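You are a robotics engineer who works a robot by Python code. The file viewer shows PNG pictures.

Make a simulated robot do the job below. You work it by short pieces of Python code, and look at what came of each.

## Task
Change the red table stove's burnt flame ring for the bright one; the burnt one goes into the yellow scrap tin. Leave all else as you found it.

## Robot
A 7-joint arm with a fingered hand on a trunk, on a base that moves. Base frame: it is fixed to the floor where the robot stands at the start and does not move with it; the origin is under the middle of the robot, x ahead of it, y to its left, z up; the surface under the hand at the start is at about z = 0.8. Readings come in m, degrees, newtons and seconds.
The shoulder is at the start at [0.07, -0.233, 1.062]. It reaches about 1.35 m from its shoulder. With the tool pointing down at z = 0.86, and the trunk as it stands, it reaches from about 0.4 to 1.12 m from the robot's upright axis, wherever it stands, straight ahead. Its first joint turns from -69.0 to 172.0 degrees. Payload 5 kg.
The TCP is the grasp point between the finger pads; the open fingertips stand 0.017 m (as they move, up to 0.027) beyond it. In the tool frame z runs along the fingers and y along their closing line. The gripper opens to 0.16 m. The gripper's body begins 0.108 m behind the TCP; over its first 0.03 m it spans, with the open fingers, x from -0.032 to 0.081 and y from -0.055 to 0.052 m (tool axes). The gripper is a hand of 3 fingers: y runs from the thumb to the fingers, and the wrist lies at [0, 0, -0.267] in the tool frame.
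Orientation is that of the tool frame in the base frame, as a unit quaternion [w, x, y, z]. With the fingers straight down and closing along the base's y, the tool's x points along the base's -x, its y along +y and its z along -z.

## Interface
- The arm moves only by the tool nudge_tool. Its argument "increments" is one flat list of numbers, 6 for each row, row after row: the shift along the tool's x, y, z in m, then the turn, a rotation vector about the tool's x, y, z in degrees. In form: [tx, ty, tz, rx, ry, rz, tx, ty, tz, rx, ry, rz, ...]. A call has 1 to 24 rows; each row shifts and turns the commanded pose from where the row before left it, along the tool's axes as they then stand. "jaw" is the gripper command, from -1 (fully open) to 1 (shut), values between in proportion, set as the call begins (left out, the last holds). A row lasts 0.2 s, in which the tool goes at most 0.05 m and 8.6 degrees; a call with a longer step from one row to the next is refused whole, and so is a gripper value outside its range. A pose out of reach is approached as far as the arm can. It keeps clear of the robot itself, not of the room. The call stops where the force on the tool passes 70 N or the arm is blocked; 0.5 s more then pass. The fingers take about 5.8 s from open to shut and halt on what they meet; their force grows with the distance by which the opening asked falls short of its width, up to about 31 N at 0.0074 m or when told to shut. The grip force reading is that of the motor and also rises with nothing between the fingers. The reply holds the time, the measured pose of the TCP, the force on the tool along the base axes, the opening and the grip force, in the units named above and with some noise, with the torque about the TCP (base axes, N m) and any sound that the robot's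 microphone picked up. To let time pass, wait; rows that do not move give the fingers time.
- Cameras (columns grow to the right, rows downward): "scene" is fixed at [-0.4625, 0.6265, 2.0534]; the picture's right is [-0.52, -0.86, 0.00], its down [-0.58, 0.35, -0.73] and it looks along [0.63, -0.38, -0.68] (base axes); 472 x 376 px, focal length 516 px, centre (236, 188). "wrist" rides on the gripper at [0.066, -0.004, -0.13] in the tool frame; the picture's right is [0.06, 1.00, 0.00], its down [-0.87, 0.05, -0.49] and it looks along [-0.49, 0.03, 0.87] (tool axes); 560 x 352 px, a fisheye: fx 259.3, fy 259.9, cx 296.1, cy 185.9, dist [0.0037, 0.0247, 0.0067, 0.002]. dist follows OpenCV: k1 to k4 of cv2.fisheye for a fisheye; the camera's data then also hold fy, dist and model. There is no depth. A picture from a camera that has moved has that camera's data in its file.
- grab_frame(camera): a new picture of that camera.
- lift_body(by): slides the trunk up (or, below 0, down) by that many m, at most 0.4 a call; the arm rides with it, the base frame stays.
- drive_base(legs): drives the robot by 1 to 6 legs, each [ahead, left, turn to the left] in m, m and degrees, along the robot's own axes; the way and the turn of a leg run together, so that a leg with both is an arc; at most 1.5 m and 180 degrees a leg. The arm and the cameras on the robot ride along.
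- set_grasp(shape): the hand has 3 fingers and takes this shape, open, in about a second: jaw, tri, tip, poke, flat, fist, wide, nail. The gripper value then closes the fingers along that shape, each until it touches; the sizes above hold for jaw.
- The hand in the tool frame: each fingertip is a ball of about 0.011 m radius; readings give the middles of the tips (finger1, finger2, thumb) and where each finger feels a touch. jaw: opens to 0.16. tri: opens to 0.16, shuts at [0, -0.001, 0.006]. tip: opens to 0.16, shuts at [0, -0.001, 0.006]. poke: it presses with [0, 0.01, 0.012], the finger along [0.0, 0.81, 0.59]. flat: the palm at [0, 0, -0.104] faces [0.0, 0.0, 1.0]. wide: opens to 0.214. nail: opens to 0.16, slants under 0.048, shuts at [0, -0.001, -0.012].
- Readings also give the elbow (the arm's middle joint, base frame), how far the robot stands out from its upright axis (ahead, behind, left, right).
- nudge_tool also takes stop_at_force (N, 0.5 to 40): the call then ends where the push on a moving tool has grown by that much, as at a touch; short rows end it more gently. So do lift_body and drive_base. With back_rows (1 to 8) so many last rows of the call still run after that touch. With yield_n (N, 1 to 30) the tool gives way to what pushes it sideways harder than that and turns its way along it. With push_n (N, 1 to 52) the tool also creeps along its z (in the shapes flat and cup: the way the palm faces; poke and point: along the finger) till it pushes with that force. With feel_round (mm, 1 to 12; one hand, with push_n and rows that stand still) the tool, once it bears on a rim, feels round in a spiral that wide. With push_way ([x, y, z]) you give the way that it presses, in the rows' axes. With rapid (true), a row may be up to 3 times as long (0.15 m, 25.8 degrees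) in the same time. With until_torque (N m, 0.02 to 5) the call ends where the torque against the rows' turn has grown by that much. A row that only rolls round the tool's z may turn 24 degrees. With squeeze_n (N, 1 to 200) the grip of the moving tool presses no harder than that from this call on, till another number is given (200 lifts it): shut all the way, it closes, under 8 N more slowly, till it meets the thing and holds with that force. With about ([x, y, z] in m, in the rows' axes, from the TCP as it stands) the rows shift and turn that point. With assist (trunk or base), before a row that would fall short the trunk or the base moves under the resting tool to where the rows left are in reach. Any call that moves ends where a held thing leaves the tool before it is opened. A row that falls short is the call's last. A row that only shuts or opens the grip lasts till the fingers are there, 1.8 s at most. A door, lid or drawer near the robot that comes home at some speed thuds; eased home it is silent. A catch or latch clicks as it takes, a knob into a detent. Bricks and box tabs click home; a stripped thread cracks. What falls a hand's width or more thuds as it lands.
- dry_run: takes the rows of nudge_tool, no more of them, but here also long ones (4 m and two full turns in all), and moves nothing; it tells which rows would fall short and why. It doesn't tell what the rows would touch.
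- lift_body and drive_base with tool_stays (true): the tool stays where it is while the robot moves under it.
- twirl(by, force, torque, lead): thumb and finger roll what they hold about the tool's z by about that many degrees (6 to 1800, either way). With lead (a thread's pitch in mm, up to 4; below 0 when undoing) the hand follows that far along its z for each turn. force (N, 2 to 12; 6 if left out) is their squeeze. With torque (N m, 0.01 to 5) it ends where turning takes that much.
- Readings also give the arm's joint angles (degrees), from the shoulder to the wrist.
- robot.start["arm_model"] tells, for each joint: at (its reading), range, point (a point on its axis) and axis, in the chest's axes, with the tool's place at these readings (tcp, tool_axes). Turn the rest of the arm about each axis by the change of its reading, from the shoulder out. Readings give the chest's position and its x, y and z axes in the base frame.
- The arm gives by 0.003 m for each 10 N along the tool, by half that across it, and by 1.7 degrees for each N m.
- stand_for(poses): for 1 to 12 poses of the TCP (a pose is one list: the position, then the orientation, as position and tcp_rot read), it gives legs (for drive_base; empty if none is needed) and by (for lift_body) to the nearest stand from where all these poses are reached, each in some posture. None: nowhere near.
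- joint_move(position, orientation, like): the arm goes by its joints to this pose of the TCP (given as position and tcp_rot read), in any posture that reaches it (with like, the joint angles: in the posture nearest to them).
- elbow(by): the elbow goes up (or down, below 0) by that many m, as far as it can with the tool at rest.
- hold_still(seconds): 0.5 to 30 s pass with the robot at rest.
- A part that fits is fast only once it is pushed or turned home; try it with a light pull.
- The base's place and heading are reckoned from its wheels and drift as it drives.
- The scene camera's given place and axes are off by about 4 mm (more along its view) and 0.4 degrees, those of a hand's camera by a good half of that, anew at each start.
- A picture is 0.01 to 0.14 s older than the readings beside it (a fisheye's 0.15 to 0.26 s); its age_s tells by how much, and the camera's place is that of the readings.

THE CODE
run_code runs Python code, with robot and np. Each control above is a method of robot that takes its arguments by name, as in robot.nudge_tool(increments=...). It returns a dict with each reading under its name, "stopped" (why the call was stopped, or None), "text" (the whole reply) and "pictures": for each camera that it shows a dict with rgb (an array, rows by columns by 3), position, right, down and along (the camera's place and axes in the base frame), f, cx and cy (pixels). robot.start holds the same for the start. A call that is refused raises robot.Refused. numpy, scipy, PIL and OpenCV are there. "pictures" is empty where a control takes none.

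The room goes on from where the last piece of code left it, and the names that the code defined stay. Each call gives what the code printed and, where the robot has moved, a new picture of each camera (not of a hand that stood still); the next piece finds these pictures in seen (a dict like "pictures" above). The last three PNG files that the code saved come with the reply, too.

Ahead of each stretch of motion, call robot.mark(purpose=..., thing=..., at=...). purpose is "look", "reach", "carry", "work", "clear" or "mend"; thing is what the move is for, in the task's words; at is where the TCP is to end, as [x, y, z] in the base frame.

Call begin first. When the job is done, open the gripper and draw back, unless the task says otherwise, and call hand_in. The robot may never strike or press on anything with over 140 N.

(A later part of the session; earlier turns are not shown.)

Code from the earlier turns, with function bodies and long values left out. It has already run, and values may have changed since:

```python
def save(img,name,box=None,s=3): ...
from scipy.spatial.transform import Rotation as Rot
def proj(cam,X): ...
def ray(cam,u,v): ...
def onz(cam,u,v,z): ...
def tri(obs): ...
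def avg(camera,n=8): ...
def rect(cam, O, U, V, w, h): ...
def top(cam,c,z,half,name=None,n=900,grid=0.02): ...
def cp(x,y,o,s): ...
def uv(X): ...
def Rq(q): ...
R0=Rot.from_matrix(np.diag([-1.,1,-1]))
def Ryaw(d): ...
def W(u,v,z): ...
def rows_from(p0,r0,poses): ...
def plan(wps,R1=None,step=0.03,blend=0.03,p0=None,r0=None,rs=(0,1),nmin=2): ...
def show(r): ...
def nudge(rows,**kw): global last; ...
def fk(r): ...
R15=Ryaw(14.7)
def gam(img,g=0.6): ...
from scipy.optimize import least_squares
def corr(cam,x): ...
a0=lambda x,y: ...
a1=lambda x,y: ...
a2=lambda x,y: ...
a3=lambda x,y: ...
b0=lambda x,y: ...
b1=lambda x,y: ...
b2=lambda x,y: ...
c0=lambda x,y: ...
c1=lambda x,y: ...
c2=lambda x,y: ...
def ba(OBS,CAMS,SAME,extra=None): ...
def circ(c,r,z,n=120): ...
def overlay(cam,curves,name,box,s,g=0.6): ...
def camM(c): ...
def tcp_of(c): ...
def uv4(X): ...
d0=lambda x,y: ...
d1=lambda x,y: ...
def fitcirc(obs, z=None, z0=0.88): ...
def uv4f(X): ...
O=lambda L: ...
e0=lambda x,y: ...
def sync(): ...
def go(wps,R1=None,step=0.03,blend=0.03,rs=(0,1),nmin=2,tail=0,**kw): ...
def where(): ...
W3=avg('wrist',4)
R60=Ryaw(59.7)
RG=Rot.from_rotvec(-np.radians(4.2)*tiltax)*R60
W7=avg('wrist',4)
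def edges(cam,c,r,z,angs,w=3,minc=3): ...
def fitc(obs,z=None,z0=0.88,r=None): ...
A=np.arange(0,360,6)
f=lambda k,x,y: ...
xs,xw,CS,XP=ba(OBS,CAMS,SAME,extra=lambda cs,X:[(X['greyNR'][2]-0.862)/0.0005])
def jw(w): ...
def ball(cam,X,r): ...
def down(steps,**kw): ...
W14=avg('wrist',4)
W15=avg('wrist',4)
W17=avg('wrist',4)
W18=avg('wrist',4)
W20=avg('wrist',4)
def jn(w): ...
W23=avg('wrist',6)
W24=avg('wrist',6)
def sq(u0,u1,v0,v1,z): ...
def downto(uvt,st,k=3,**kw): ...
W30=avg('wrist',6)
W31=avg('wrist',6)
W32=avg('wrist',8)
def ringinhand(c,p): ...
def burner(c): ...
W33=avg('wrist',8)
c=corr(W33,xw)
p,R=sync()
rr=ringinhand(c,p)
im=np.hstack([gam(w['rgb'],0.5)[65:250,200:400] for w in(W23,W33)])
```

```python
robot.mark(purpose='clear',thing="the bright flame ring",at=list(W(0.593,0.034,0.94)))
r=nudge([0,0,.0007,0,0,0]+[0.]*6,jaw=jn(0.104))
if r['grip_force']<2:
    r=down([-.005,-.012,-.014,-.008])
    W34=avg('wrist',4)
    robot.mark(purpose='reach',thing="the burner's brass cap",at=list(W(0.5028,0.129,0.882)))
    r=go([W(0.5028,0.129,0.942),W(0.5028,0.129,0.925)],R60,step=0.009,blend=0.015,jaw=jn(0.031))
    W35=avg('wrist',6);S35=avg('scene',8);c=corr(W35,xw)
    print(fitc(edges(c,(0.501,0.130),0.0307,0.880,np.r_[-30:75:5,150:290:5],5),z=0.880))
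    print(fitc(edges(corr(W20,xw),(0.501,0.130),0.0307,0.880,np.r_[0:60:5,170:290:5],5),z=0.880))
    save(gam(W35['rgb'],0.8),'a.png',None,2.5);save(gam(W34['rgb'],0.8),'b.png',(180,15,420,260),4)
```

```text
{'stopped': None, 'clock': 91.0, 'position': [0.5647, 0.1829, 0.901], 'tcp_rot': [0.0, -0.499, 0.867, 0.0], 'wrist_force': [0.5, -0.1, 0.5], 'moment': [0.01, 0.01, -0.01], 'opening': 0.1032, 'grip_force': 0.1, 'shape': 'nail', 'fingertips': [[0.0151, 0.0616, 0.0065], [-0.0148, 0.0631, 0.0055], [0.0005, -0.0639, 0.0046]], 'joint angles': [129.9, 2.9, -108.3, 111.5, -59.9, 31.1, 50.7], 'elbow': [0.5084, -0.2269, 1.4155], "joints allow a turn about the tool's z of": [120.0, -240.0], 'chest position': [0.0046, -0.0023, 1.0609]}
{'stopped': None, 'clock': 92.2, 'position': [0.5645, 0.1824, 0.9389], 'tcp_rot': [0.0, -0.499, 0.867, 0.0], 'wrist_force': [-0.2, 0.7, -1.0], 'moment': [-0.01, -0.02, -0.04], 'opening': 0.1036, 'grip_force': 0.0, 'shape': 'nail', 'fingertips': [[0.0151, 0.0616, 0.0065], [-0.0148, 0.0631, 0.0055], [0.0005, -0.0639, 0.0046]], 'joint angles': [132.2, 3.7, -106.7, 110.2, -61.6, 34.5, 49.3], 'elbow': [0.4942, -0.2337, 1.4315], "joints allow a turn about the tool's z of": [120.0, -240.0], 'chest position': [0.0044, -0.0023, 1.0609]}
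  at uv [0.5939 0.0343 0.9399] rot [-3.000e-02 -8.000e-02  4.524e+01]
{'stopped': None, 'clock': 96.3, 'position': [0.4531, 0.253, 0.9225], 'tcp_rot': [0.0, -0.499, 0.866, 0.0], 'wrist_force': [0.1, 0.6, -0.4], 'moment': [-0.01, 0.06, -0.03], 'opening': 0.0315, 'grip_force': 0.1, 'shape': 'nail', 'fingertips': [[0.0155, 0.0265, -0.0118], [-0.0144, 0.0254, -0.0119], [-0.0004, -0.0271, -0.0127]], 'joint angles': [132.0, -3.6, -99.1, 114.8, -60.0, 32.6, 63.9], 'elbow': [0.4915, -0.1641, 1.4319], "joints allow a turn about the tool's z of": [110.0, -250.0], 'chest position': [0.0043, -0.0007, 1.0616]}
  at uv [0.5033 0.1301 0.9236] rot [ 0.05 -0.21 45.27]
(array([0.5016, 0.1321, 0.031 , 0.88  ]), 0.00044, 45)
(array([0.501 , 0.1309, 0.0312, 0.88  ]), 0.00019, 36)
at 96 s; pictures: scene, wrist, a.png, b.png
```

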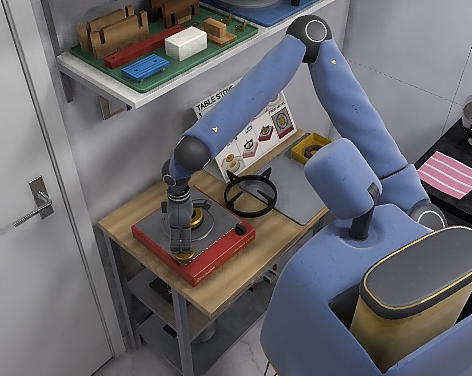

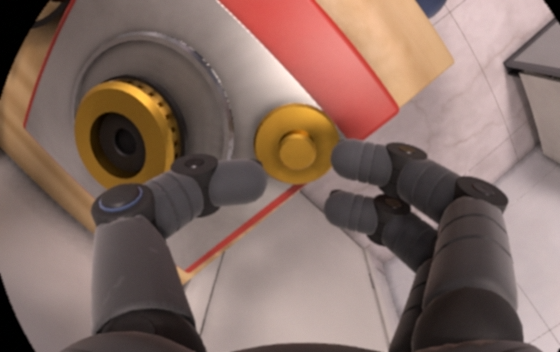

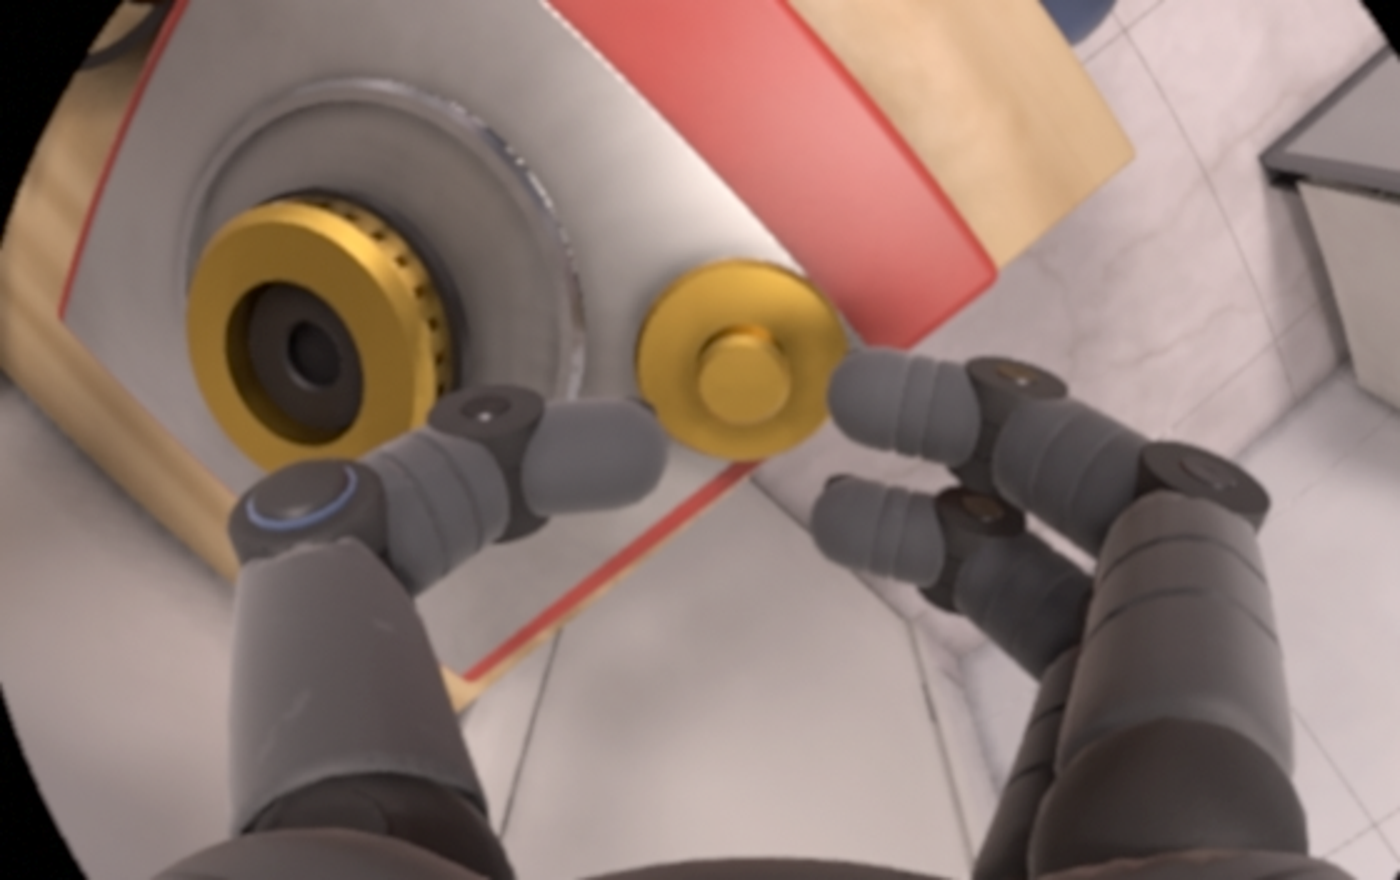

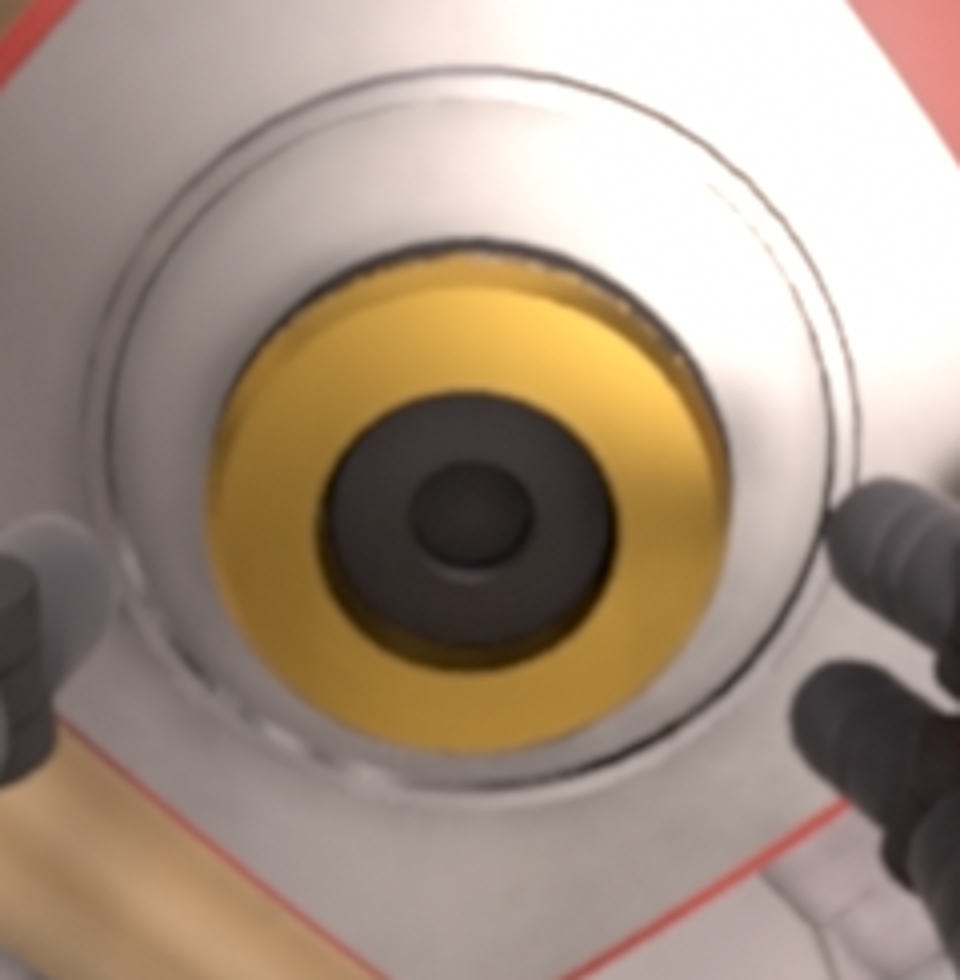

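```python
r=downto((0.5033,0.1302),[.005]*6+[.004,.003,.0015]+[.001]*6,stop_at_force=2,jaw=jn(0.027))
W36=avg('wrist',6)
im=np.hstack([gam(w['rgb'],0.7)[100:250,210:390] for w in(W20,W36)]);save(im,'a.png',None,4)
```

```text
{'stopped': "stopped in row 15: the force on the tool changed by as much as was asked; the commanded pose now lies on the row's line, as far along as the tool got", 'clock': 99.9, 'position': [0.4516, 0.2532, 0.8815], 'tcp_rot': [-0.001, -0.496, 0.868, 0.0], 'wrist_force': [0.4, 0.3, -0.2], 'moment': [-0.01, -0.01, 0.01], 'opening': 0.027, 'grip_force': 0.1, 'shape': 'nail', 'fingertips': [[0.0149, 0.0245, -0.0118], [-0.0145, 0.0237, -0.0119], [-0.0006, -0.0261, -0.0138]], 'touch': [None, [-0.0162, 0.0179, -0.0008], None], 'joint angles': [128.8, -4.8, -100.7, 115.8, -59.4, 28.5, 65.3], 'elbow': [0.5066, -0.1512, 1.4066], "joints allow a turn about the tool's z of": [110.0, -240.0], 'chest position': [0.0044, -0.0007, 1.0616], 'stopped in row 15': "the force on the tool changed by as much as was asked; the commanded pose now lies on the row's line, as far along as the tool got"}
  at uv [0.5029 0.1292 0.8811] rot [ 0.05 -0.   44.85]
at 100 s; pictures: scene, wrist, a.png
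```

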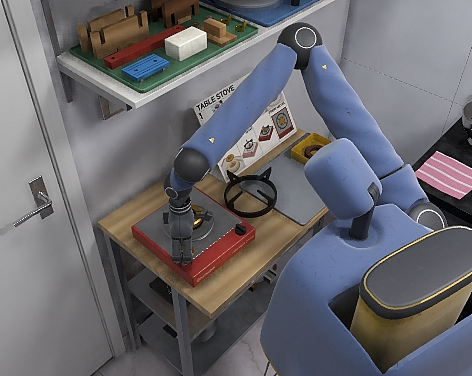

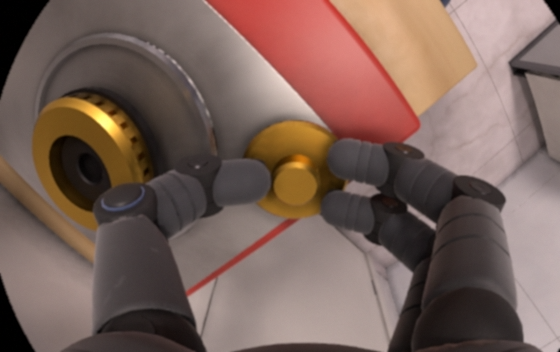

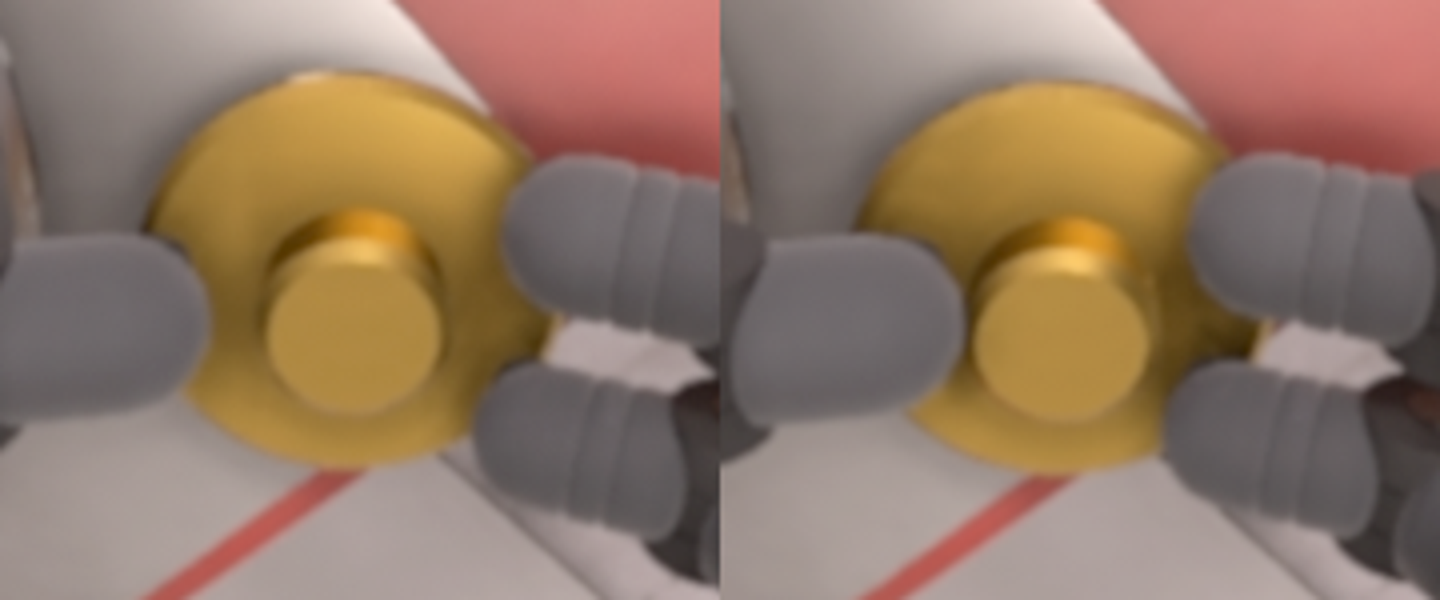

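```python
r=nudge([0,0,.0005,0,0,0]+[0.]*18,jaw=1,squeeze_n=20,push_n=2.5);where()
W37=avg('wrist',4)
if r['grip_force']>17 and all(t is not None for t in r['touch']):
    robot.mark(purpose='carry',thing="the burner's brass cap",at=list(W(0.594,0.034,0.904)))
    r=down([-.001,-.0015,-.002,-.002,0,0])
W38=avg('wrist',6)
im=np.hstack([gam(w['rgb'],0.7)[100:250,225:375] for w in(W18,W37,W38)]);save(im,'a.png',None,3.5)
```

```text
{'stopped': None, 'clock': 101.9, 'position': [0.4514, 0.2533, 0.881], 'tcp_rot': [-0.001, -0.496, 0.868, 0.0], 'wrist_force': [-0.6, 0.2, 2.8], 'mean force': [-0.56, 0.24, 2.18], 'moment': [0.03, 0.07, 0.01], 'opening': 0.014, 'grip_force': 20.0, 'shape': 'nail', 'fingertips': [[0.0145, 0.0124, -0.0127], [-0.0145, 0.0184, -0.0122], [0.0002, -0.0205, -0.014]], 'touch': [[0.0087, 0.0063, -0.0036], [-0.0089, 0.0108, -0.0045], [0.0004, -0.0143, -0.0114]], 'joint angles': [128.7, -4.8, -100.7, 115.9, -59.4, 28.4, 65.3], 'elbow': [0.5092, -0.1526, 1.4061], "joints allow a turn about the tool's z of": [110.0, -240.0], 'chest position': [0.0043, -0.0007, 1.0616]}
  at uv [0.5027 0.1294 0.8808] rot [1.100e-01 3.000e-02 4.485e+01]
{'stopped': None, 'clock': 103.4, 'position': [0.4508, 0.252, 0.8869], 'tcp_rot': [-0.001, -0.496, 0.868, 0.0], 'wrist_force': [-1.2, 0.6, -1.8], 'mean force': [-0.11, -0.28, -1.67], 'moment': [0.01, -0.01, -0.01], 'opening': 0.0137, 'grip_force': 20.3, 'shape': 'nail', 'fingertips': [[0.0145, 0.0124, -0.0127], [-0.0145, 0.0184, -0.0122], [0.0002, -0.0205, -0.014]], 'touch': [[0.0094, 0.0069, -0.0035], [-0.0094, 0.0107, -0.0037], [0.0002, -0.0136, -0.0106]], 'joint angles': [129.1, -4.6, -100.3, 115.8, -59.7, 28.9, 65.2], 'elbow': [0.5083, -0.1529, 1.4083], "joints allow a turn about the tool's z of": [110.0, -240.0], 'chest position':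 [0.0045, -0.0007, 1.0616]}
  at uv [0.5005 0.1301 0.8861] rot [-1.000e-02 -5.000e-02  4.485e+01]
at 103 s; pictures: scene, wrist, a.png
```

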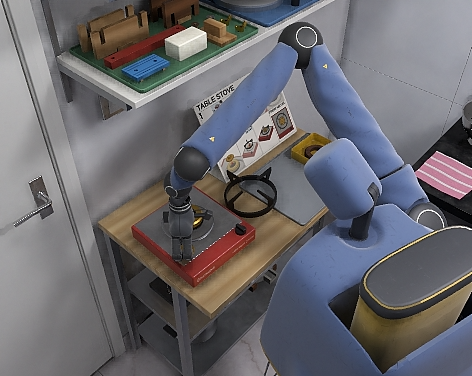

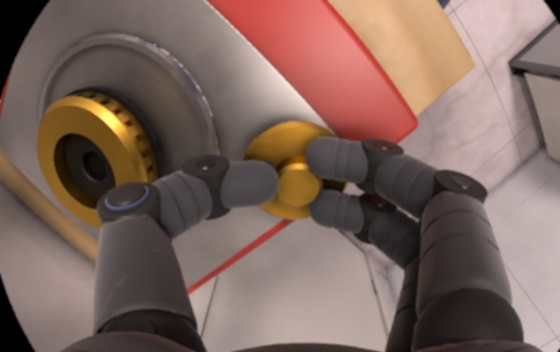

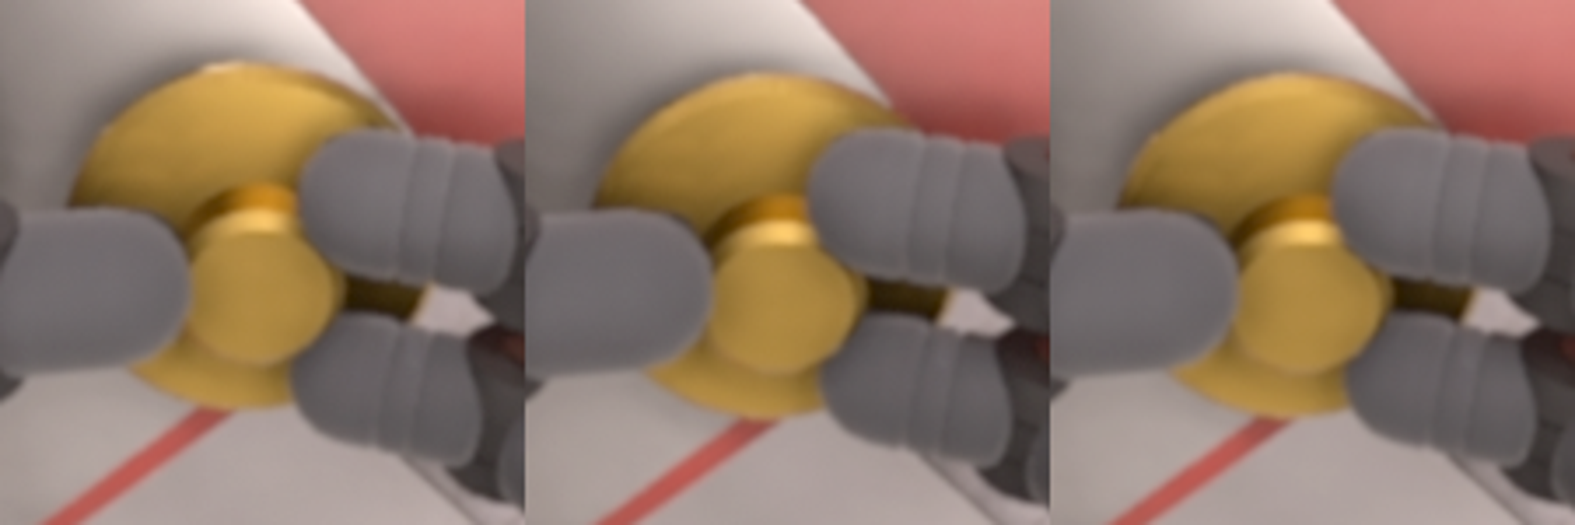

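```python
def capinhand(w):
    c=corr(w,xw);p,R=tcp_of(w);g=uv4f(p)[:2]
    f_=fitc(edges(c,g+[0,0.001],0.031,p[2]-0.001,np.r_[5:60:3,175:290:3],4),r=0.031,z0=p[2]);return f_,f_[0][:2]-g
for w in (W15,W17,W38): print(capinhand(w))
off=capinhand(W38)[1];T=np.array([0.5925,0.0351])-off;print(T)
r=go([W(0.501,0.130,0.938),W(*T,0.938),W(*T,0.919)],R60,step=0.012,blend=0.02,tail=2)
W39=avg('wrist',8);c=corr(W39,xw);cf=capinhand(W39);print(cf)
for w in (W33,W39):
    c_=corr(w,xw);print(fitc(edges(c_,(0.5923,0.0351),0.0425,0.900,np.r_[160:310:3],3,1),z=0.900),fitc(edges(c_,(0.592,0.035),0.050,0.884,np.r_[170:280:3],3),z=0.884,r=0.05))
overlay(c,[circ(cf[0][0][:2],0.031,cf[0][0][3]),circ(cf[0][0][:2],0.0425,0.900),circ(cf[0][0][:2],0.05,0.884),circ(cf[0][0][:2],0.081,0.862)],'a.png',(180,15,420,260),4.8,0.8)
```

```text
((array([0.5931, 0.035 , 0.031 , 0.9011]), 8e-05, 57), array([-0.00082005,  0.00029086]))
((array([0.5933, 0.0344, 0.031 , 0.9206]), 9e-05, 48), array([-0.00145733,  0.0009719 ]))
((array([0.5003, 0.1318, 0.031 , 0.8858]), 0.00026, 57), array([-0.00019994,  0.00169598]))
[0.59269994 0.03340402]
{'stopped': None, 'clock': 107.5, 'position': [0.5664, 0.1815, 0.9182], 'tcp_rot': [-0.001, -0.496, 0.868, 0.0], 'wrist_force': [0.7, 0.1, -1.4], 'mean force': [0.25, 0.11, -1.87], 'moment': [0.02, 0.0, 0.0], 'opening': 0.0133, 'grip_force': 19.7, 'shape': 'nail', 'fingertips': [[0.0145, 0.0124, -0.0127], [-0.0145, 0.0184, -0.0122], [0.0002, -0.0205, -0.014]], 'touch': [[0.0088, 0.0068, -0.0041], [-0.0083, 0.011, -0.0043], [0.0001, -0.0136, -0.0093]], 'joint angles': [130.4, 3.5, -107.0, 110.8, -61.6, 32.6, 50.0], 'elbow': [0.5048, -0.2299, 1.419], "joints allow a turn about the tool's z of": [120.0, -240.0], 'chest position': [0.0043, -0.0018, 1.0605]}
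  at uv [0.593  0.0316 0.9177] rot [-0.05 -0.   44.78]
((array([0.5932, 0.0336, 0.031 , 0.9161]), 0.00022, 55), array([0.00015008, 0.00196029]))
(array([0.5917, 0.0347, 0.0432, 0.9   ]), 5e-05, 49) (array([0.5916, 0.0347, 0.05  , 0.884 ]), 0.00023, 36)
(array([0.5911, 0.0327, 0.0413, 0.9   ]), 8e-05, 29) (array([0.593, 0.034, 0.05 , 0.884]), 0.00024, 37)
at 107 s; pictures: scene, wrist, a.png
```

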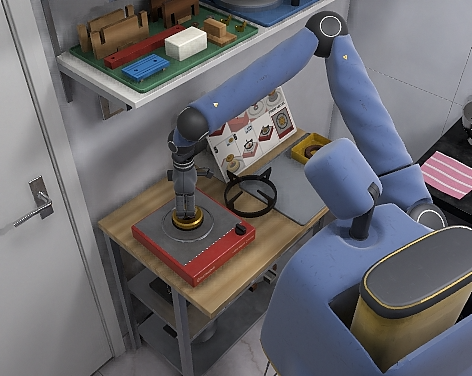

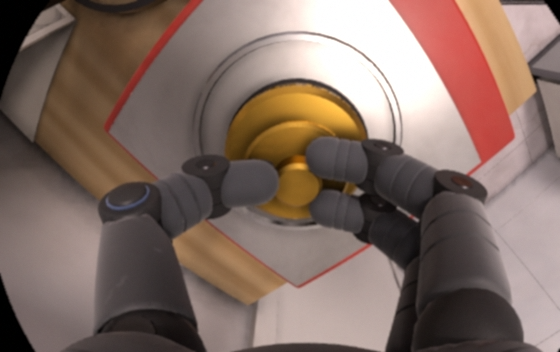

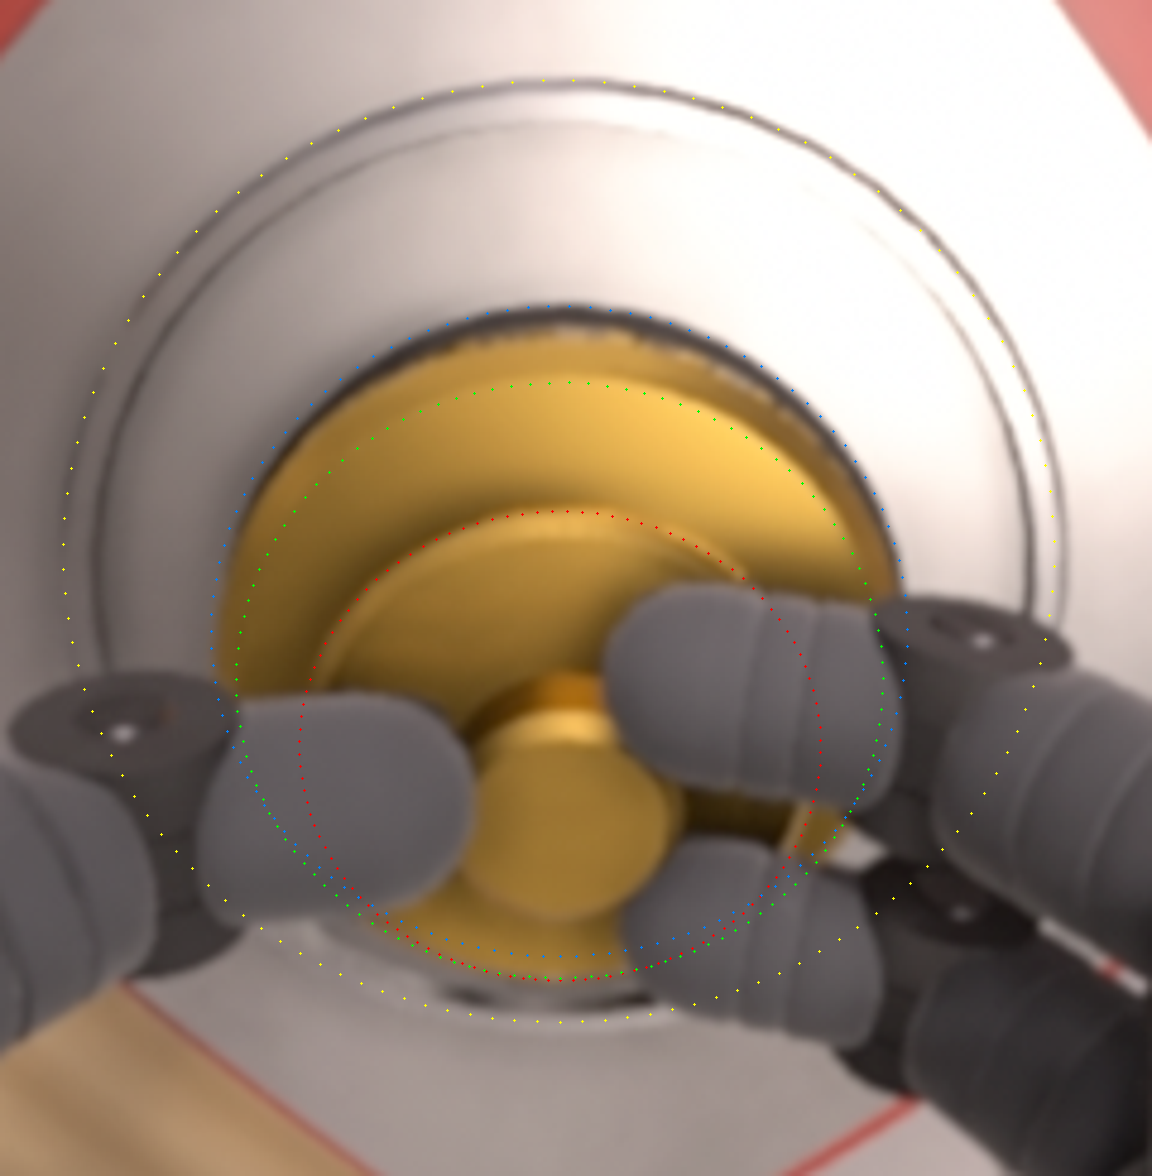

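```python
r=downto((0.5917,0.0327),[.0015]*12,k=2,stop_at_force=4.5)
W40=avg('wrist',8);print(capinhand(W40))
im=np.hstack([gam(w['rgb'],0.7)[65:250,200:400] for w in(W15,W40)]);save(im,'a.png',None,4)
```

```text
{'stopped': "stopped in row 12: the force on the tool changed by as much as was asked; the commanded pose now lies on the row's line, as far along as the tool got", 'clock': 110.5, 'position': [0.5644, 0.1824, 0.9037], 'tcp_rot': [-0.001, -0.496, 0.868, 0.001], 'wrist_force': [0.1, 1.1, 0.4], 'moment': [0.04, 0.03, 0.03], 'opening': 0.0137, 'grip_force': 19.8, 'shape': 'nail', 'fingertips': [[0.0145, 0.0124, -0.0127], [-0.0145, 0.0184, -0.0122], [0.0005, -0.0226, -0.0127]], 'touch': [[0.0092, 0.005, -0.004], [-0.0094, 0.0106, -0.003], [-0.0001, -0.0132, -0.0108]], 'joint angles': [129.2, 3.4, -107.2, 111.4, -61.3, 31.1, 50.5], 'elbow': [0.5111, -0.2326, 1.4087], "joints allow a turn about the tool's z of": [120.0, -240.0], 'chest position': [0.0042, -0.0018, 1.0605], 'stopped in row 12': "the force on the tool changed by as much as was asked; the commanded pose now lies on the row's line, as far along as the tool got"}
  at uv [0.591  0.0333 0.9037] rot [ 0.14  0.07 44.92]
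((array([0.591 , 0.0359, 0.031 , 0.9013]), 0.00028, 56), array([3.73981387e-05, 2.57930133e-03]))
at 110 s; pictures: scene, wrist, a.png
```

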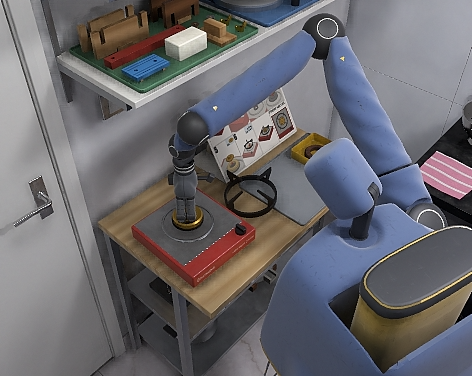

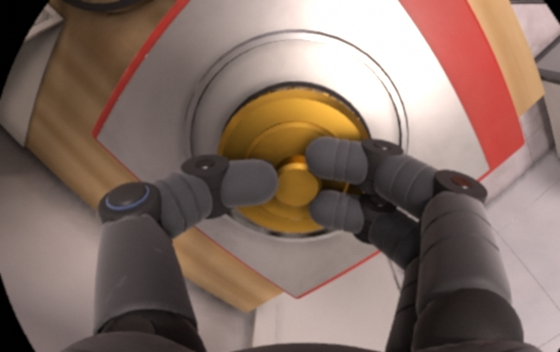

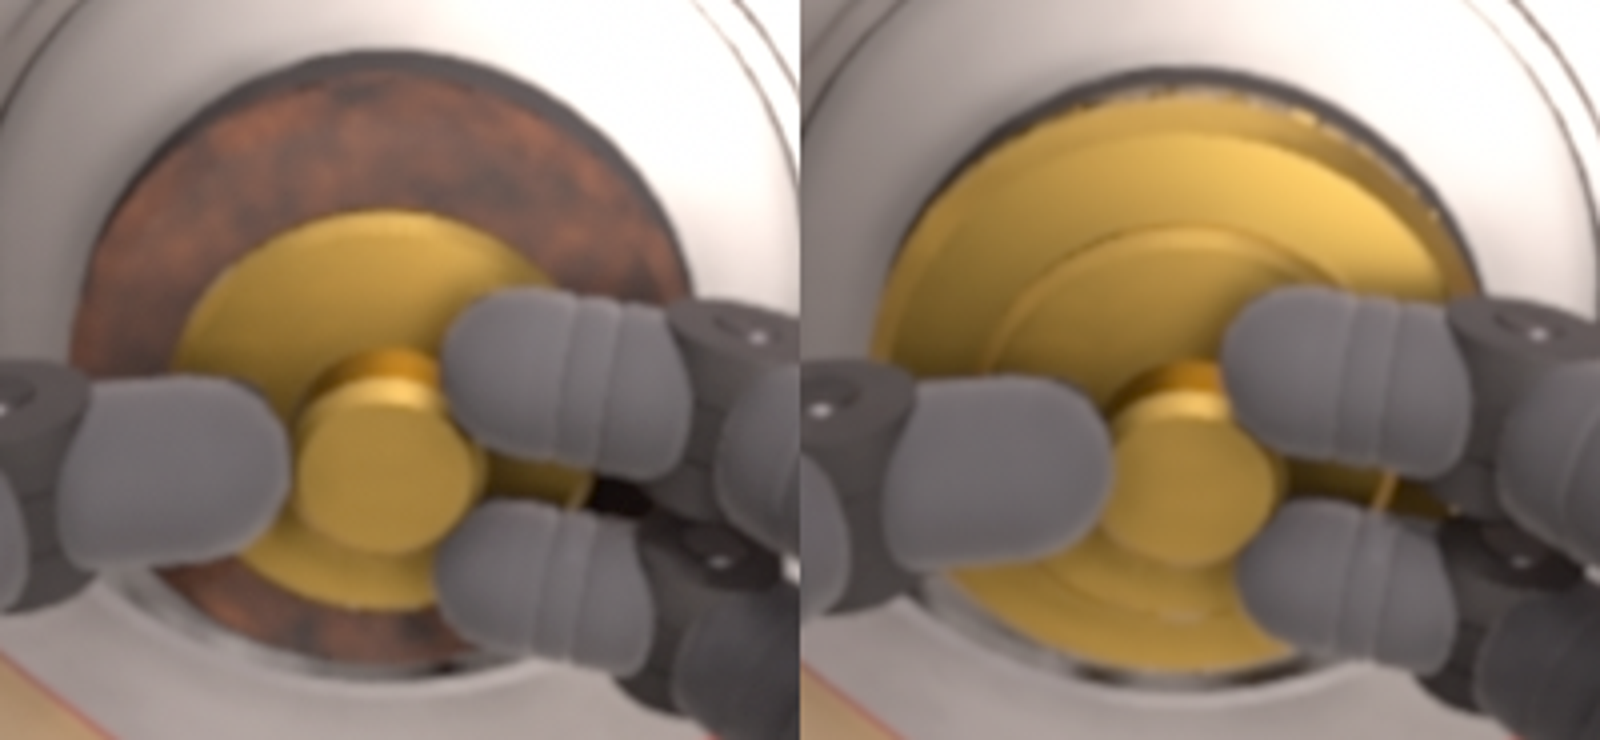

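```python
robot.mark(purpose='clear',thing="the burner's brass cap",at=list(W(0.591,0.033,0.955)))
r=nudge([0,0,.0005,0,0,0]+[0.]*6,jaw=jn(0.034));where()
W41=avg('wrist',8);print(capinhand(W41))
if r['grip_force']<2:
    r=down([-.005,-.012,-.015,-.012,-.006])
W42=avg('wrist',8)
im=np.hstack([gam(w['rgb'],0.9)[65:250,200:400] for w in(W14,W41)]);save(im,'a.png',None,4)
save(gam(W42['rgb'],0.9),'b.png',(180,15,420,260),4)
```

```text
{'stopped': None, 'clock': 112.8, 'position': [0.5649, 0.1828, 0.9034], 'tcp_rot': [-0.001, -0.496, 0.868, 0.0], 'wrist_force': [-0.9, 0.2, 1.2], 'moment': [0.01, -0.03, -0.01], 'opening': 0.0318, 'grip_force': 0.1, 'shape': 'nail', 'fingertips': [[0.0149, 0.0266, -0.0115], [-0.0154, 0.0268, -0.0116], [-0.0001, -0.0279, -0.0132]], 'touch': [None, None, [0.0002, -0.0276, -0.0018]], 'joint angles': [129.2, 3.2, -107.3, 111.3, -61.4, 31.1, 50.5], 'elbow': [0.5137, -0.2295, 1.408], "joints allow a turn about the tool's z of": [120.0, -240.0], 'chest position': [0.0041, -0.0018, 1.0606]}
  at uv [0.5925 0.0352 0.903 ] rot [4.000e-02 1.000e-02 4.483e+01]
((array([0.5919, 0.038 , 0.031 , 0.9012]), 0.00015, 57), array([-0.00060037,  0.00281249]))
{'stopped': None, 'clock': 114.3, 'position': [0.5654, 0.1825, 0.953], 'tcp_rot': [-0.001, -0.496, 0.868, 0.0], 'wrist_force': [0.0, -1.1, -1.1], 'moment': [0.02, 0.0, 0.02], 'opening': 0.0328, 'grip_force': 0.0, 'shape': 'nail', 'fingertips': [[0.0149, 0.0266, -0.0115], [-0.0154, 0.0268, -0.0116], [0.0003, -0.0288, -0.0133]], 'joint angles': [132.1, 4.2, -105.1, 109.7, -63.6, 35.4, 48.7], 'elbow': [0.4929, -0.2381, 1.4296], "joints allow a turn about the tool's z of": [120.0, -240.0], 'chest position': [0.0042, -0.0019, 1.0605]}
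  at uv [0.5922 0.0338 0.9528] rot [-2.000e-02  9.000e-02  4.487e+01]
at 114 s; pictures: scene, wrist, a.png, b.png
```

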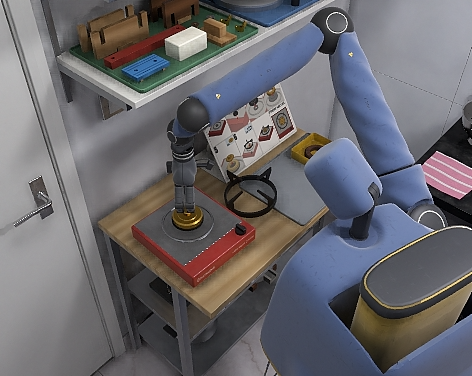

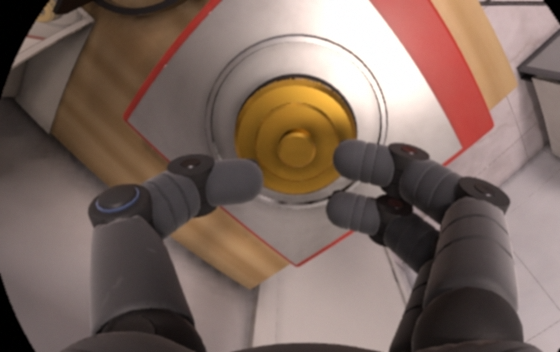

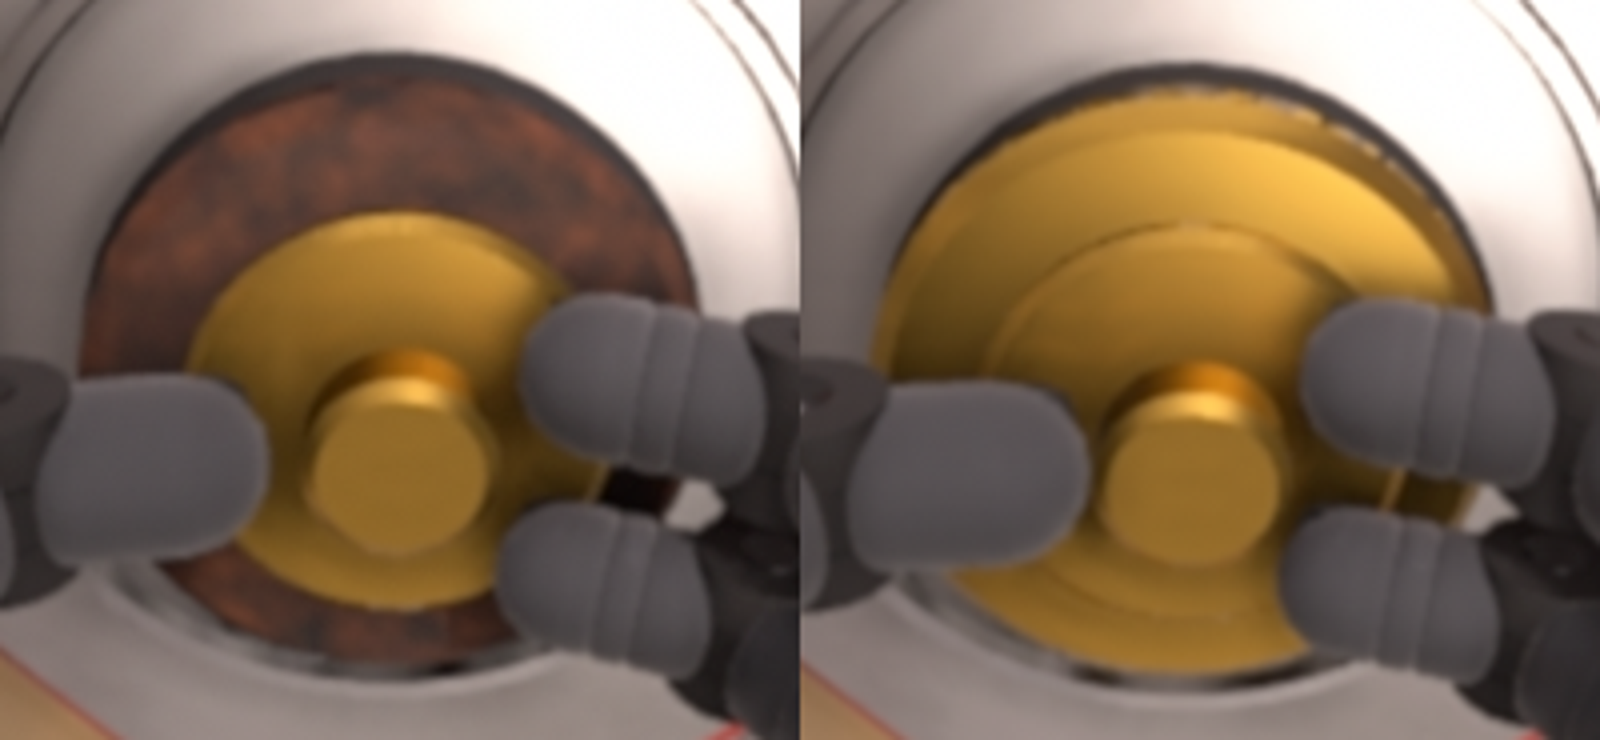

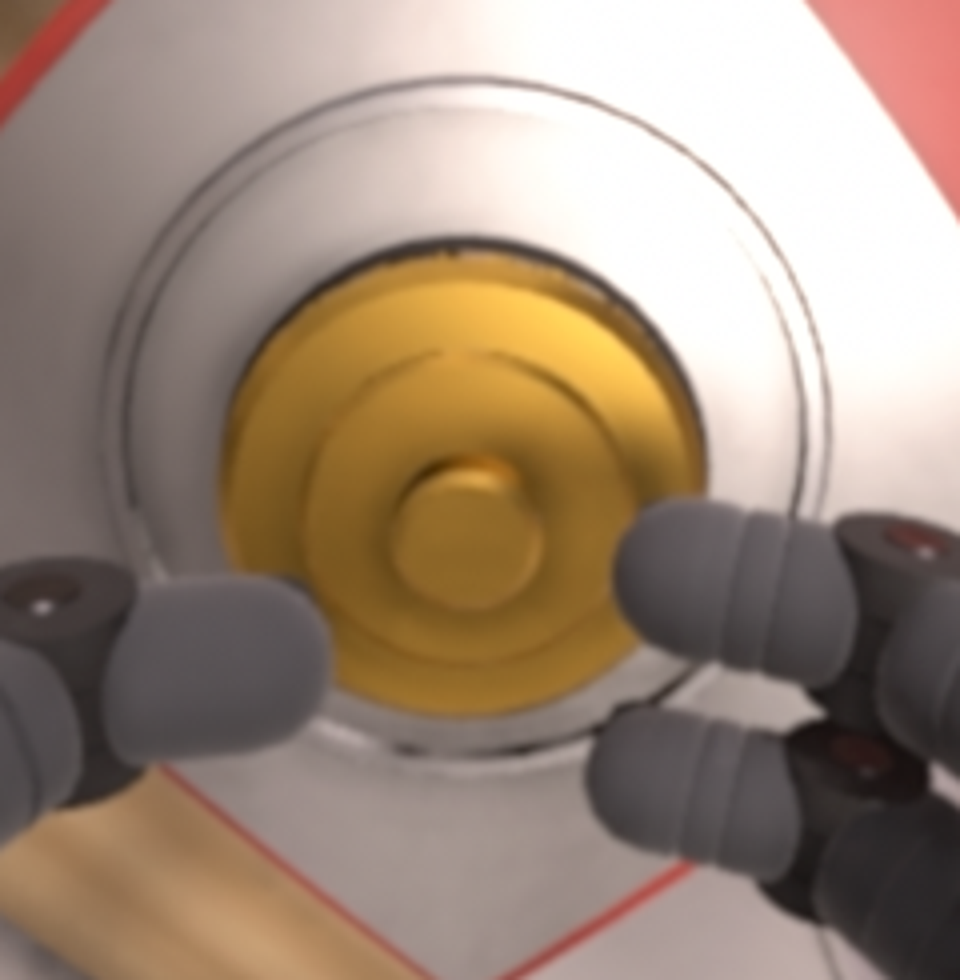

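```python
robot.mark(purpose='reach',thing="the stove's pan support",at=list(W(0.566,-0.2235,0.82)))
last=robot.set_grasp(shape='wide')
r=go([W(0.567,-0.2145,0.95),W(0.567,-0.219,0.885)],RG,step=0.032,blend=0.04,tail=1)
W43=avg('wrist',8);S43=avg('scene',10)
save(gam(W43['rgb'],0.7),'a.png',(120,0,460,280),4);save(gam(S43['rgb'],0.8),'b.png',(150,185,230,255),14)
```

```text
{'stopped': None, 'clock': 117.8, 'position': [0.6057, -0.0665, 0.8849], 'tcp_rot': [-0.014, -0.497, 0.867, -0.032], 'wrist_force': [0.2, 0.4, -1.4], 'moment': [0.01, 0.03, 0.0], 'opening': 0.2133, 'grip_force': 0.0, 'shape': 'wide', 'fingertips': [[0.0155, 0.1194, -0.012], [-0.0153, 0.1176, -0.0122], [-0.0008, -0.1186, -0.0155]], 'joint angles': [132.5, 23.2, -118.7, 122.9, -65.3, 27.1, 34.9], 'elbow': [0.4725, -0.4216, 1.4079], "joints allow a turn about the tool's z of": [140.0, -210.0], 'chest position': [0.0028, -0.003, 1.0617]}
  at uv [ 0.5677 -0.2172  0.8849] rot [-3.88  1.14 45.16]
at 118 s; pictures: scene, wrist, a.png, b.png
```

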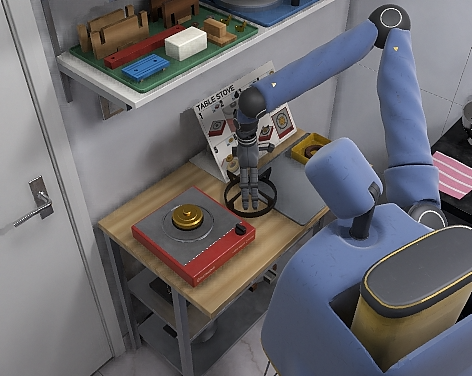

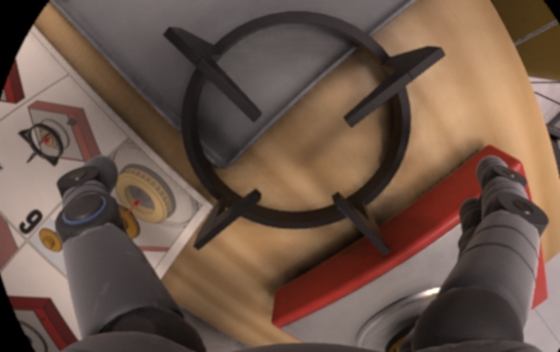

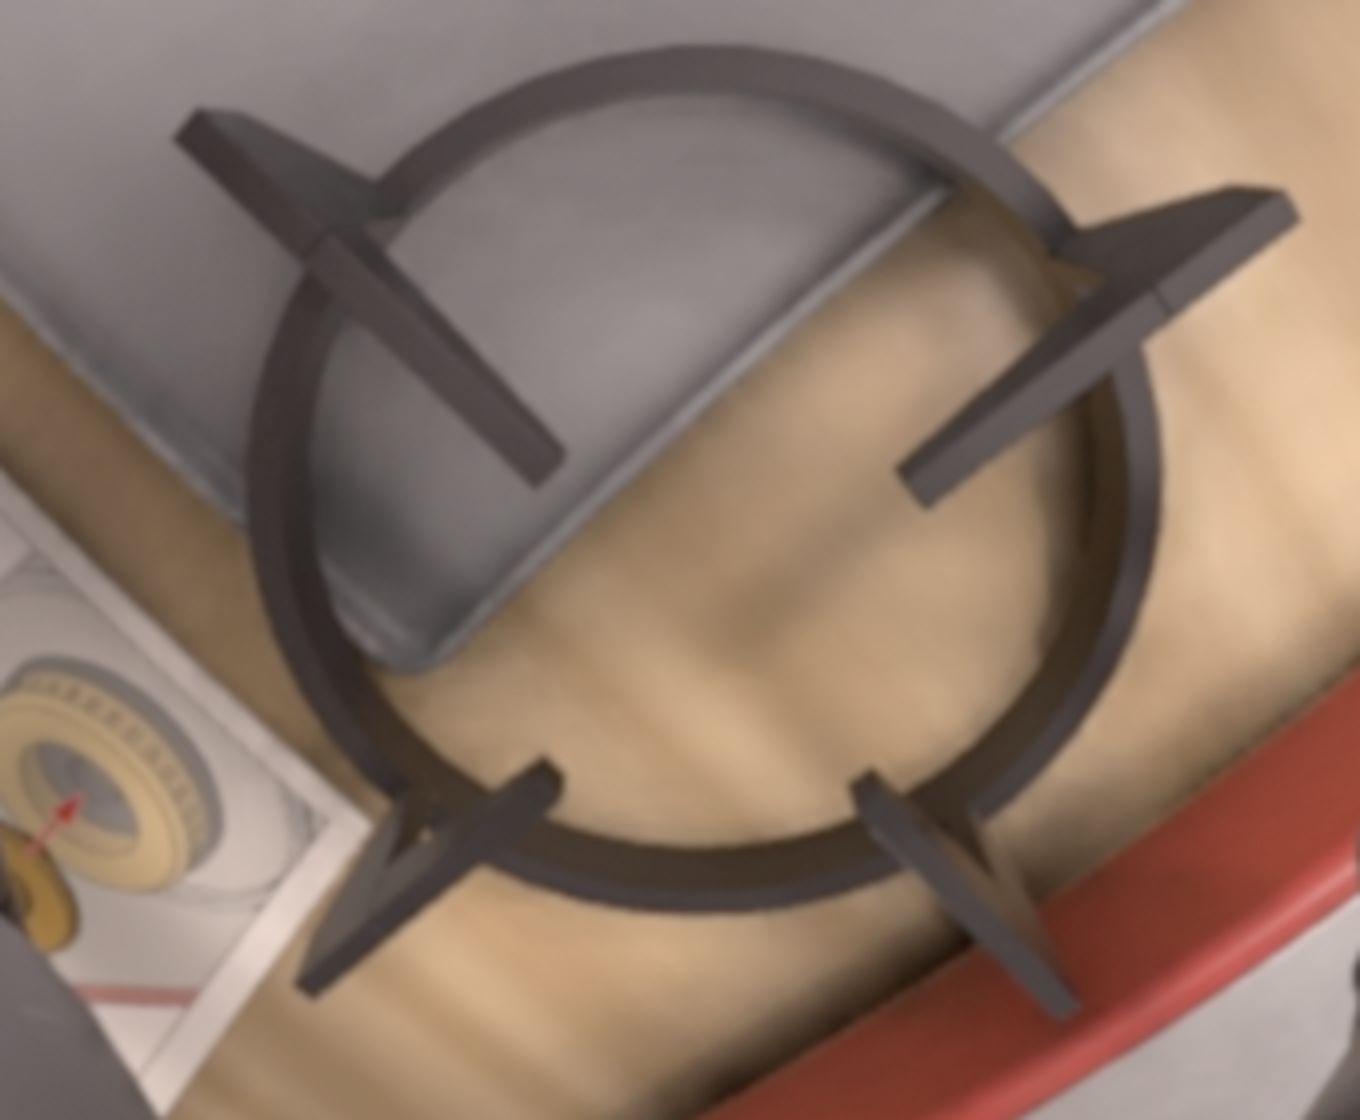

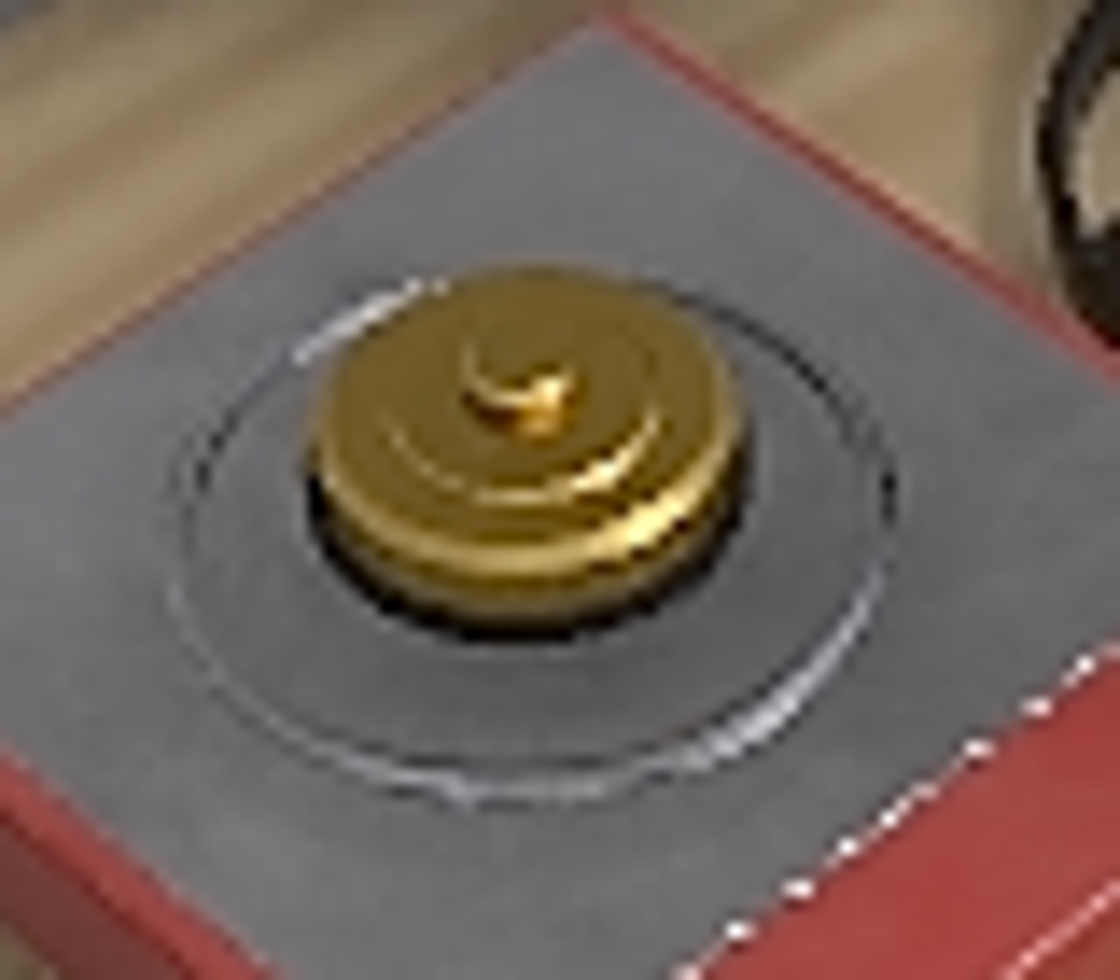

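```python
# grate frame: origin hoop centre at its foot, axes u,v,z as at home
ro,ri,hz=0.1073,0.0363,0.065
s2=np.sqrt(.5)
GM={'NR':(-ro*s2,-ro*s2,hz),'NL':(-ro*s2,ro*s2,hz),'FR':(ro*s2,-ro*s2,hz),'FL':(ro*s2,ro*s2,hz),'NRin':(-ri*s2,-ri*s2,hz),'NLin':(-ri*s2,ri*s2,hz),'FRin':(ri*s2,-ri*s2,hz),'FLin':(ri*s2,ri*s2,hz)}
def gpose(w,obs,hoop=()):
    c=corr(w,xw);p,R=tcp_of(w);Rg0=R*R0.inv()
    def res(x):
        Rg=Rot.from_rotvec(x[3:])*Rg0;r=[]
        for k,q in obs.items(): r+=list(proj(c,x[:3]+Rg.apply(GM[k]))[0]-q)
        return r
    s=least_squares(res,np.r_[p-[0,0,.03],0,0,0],x_scale=0.01);return s.x[:3],Rot.from_rotvec(s.x[3:])*Rg0,np.round(s.fun,1)
g=lambda x,y:cp(x,y,(0,0),2.5);h=lambda x,y:cp(x,y,(120,0),4)
p3,R3,e3=gpose(W3,{'NR':g(198,75),'NL':g(1327,154),'NRin':g(563,432),'NLin':g(951,450),'FRin':g(600,692),'FLin':g(876,706)});print(uv4(p3),R3.as_rotvec(degrees=True),e3)
p7,R7,e7=gpose(W7,{'NR':g(161,85),'NL':g(1344,171),'NRin':g(562,457),'NLin':g(962,472),'FRin':g(597,712),'FLin':g(880,716)});print(uv4(p7),R7.as_rotvec(degrees=True),e7)
p4,R4,e4=gpose(W43,{'NR':h(186,122),'NL':h(1292,204),'NRin':h(546,480),'NLin':h(920,497),'FR':h(303,994),'FL':h(1073,1013),'FRin':h(556,790),'FLin':h(858,800)});print(uv4(p4),R4.as_rotvec(degrees=True),e4)
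pt,Rt=tcp_of(W3);relp=R3.inv().apply(pt-p3);relR=R3.inv()*Rt;print(relp)
for pp,RR in((p7,R7),(p4,R4)):
    Tp=pp+RR.apply(relp);TR=RR*relR;print(uv4(Tp),(TR*R15.inv()).as_rotvec(degrees=True))
```

```text
[0.5933 0.0385 0.8617] [ 0.23576637  0.2904573  15.29430296] [ 0.1  0.4  0.1  0.2  0.4 -0.2 -0.2  0.5 -2.5  0.1  2.2 -1.1]
[ 0.5637 -0.2251  0.8115] [-6.15249338  2.69165843 59.83786159] [ 0.1 -0.3 -0.   0.   0.1  0.4 -0.8  0.3 -0.9 -0.3  1.7 -0.4]
[ 0.5632 -0.2238  0.8093] [-6.02465104  2.20805111 59.84547727] [-0.3  0.4  0.1  0.3  0.6 -0.8 -1.1 -0.1  0.3  0.  -0.8  0.  -1.3 -0.1
  2.4  0.2]
[ 0.0015003  -0.00214521  0.01012277]
[ 0.5664 -0.2244  0.8215] [-6.2628034   1.33603897 44.88941956]
[ 0.5659 -0.2232  0.8194] [-6.07676148  0.88246503 44.89449372]
at 118 s; pictures: none, as the robot has not moved
```

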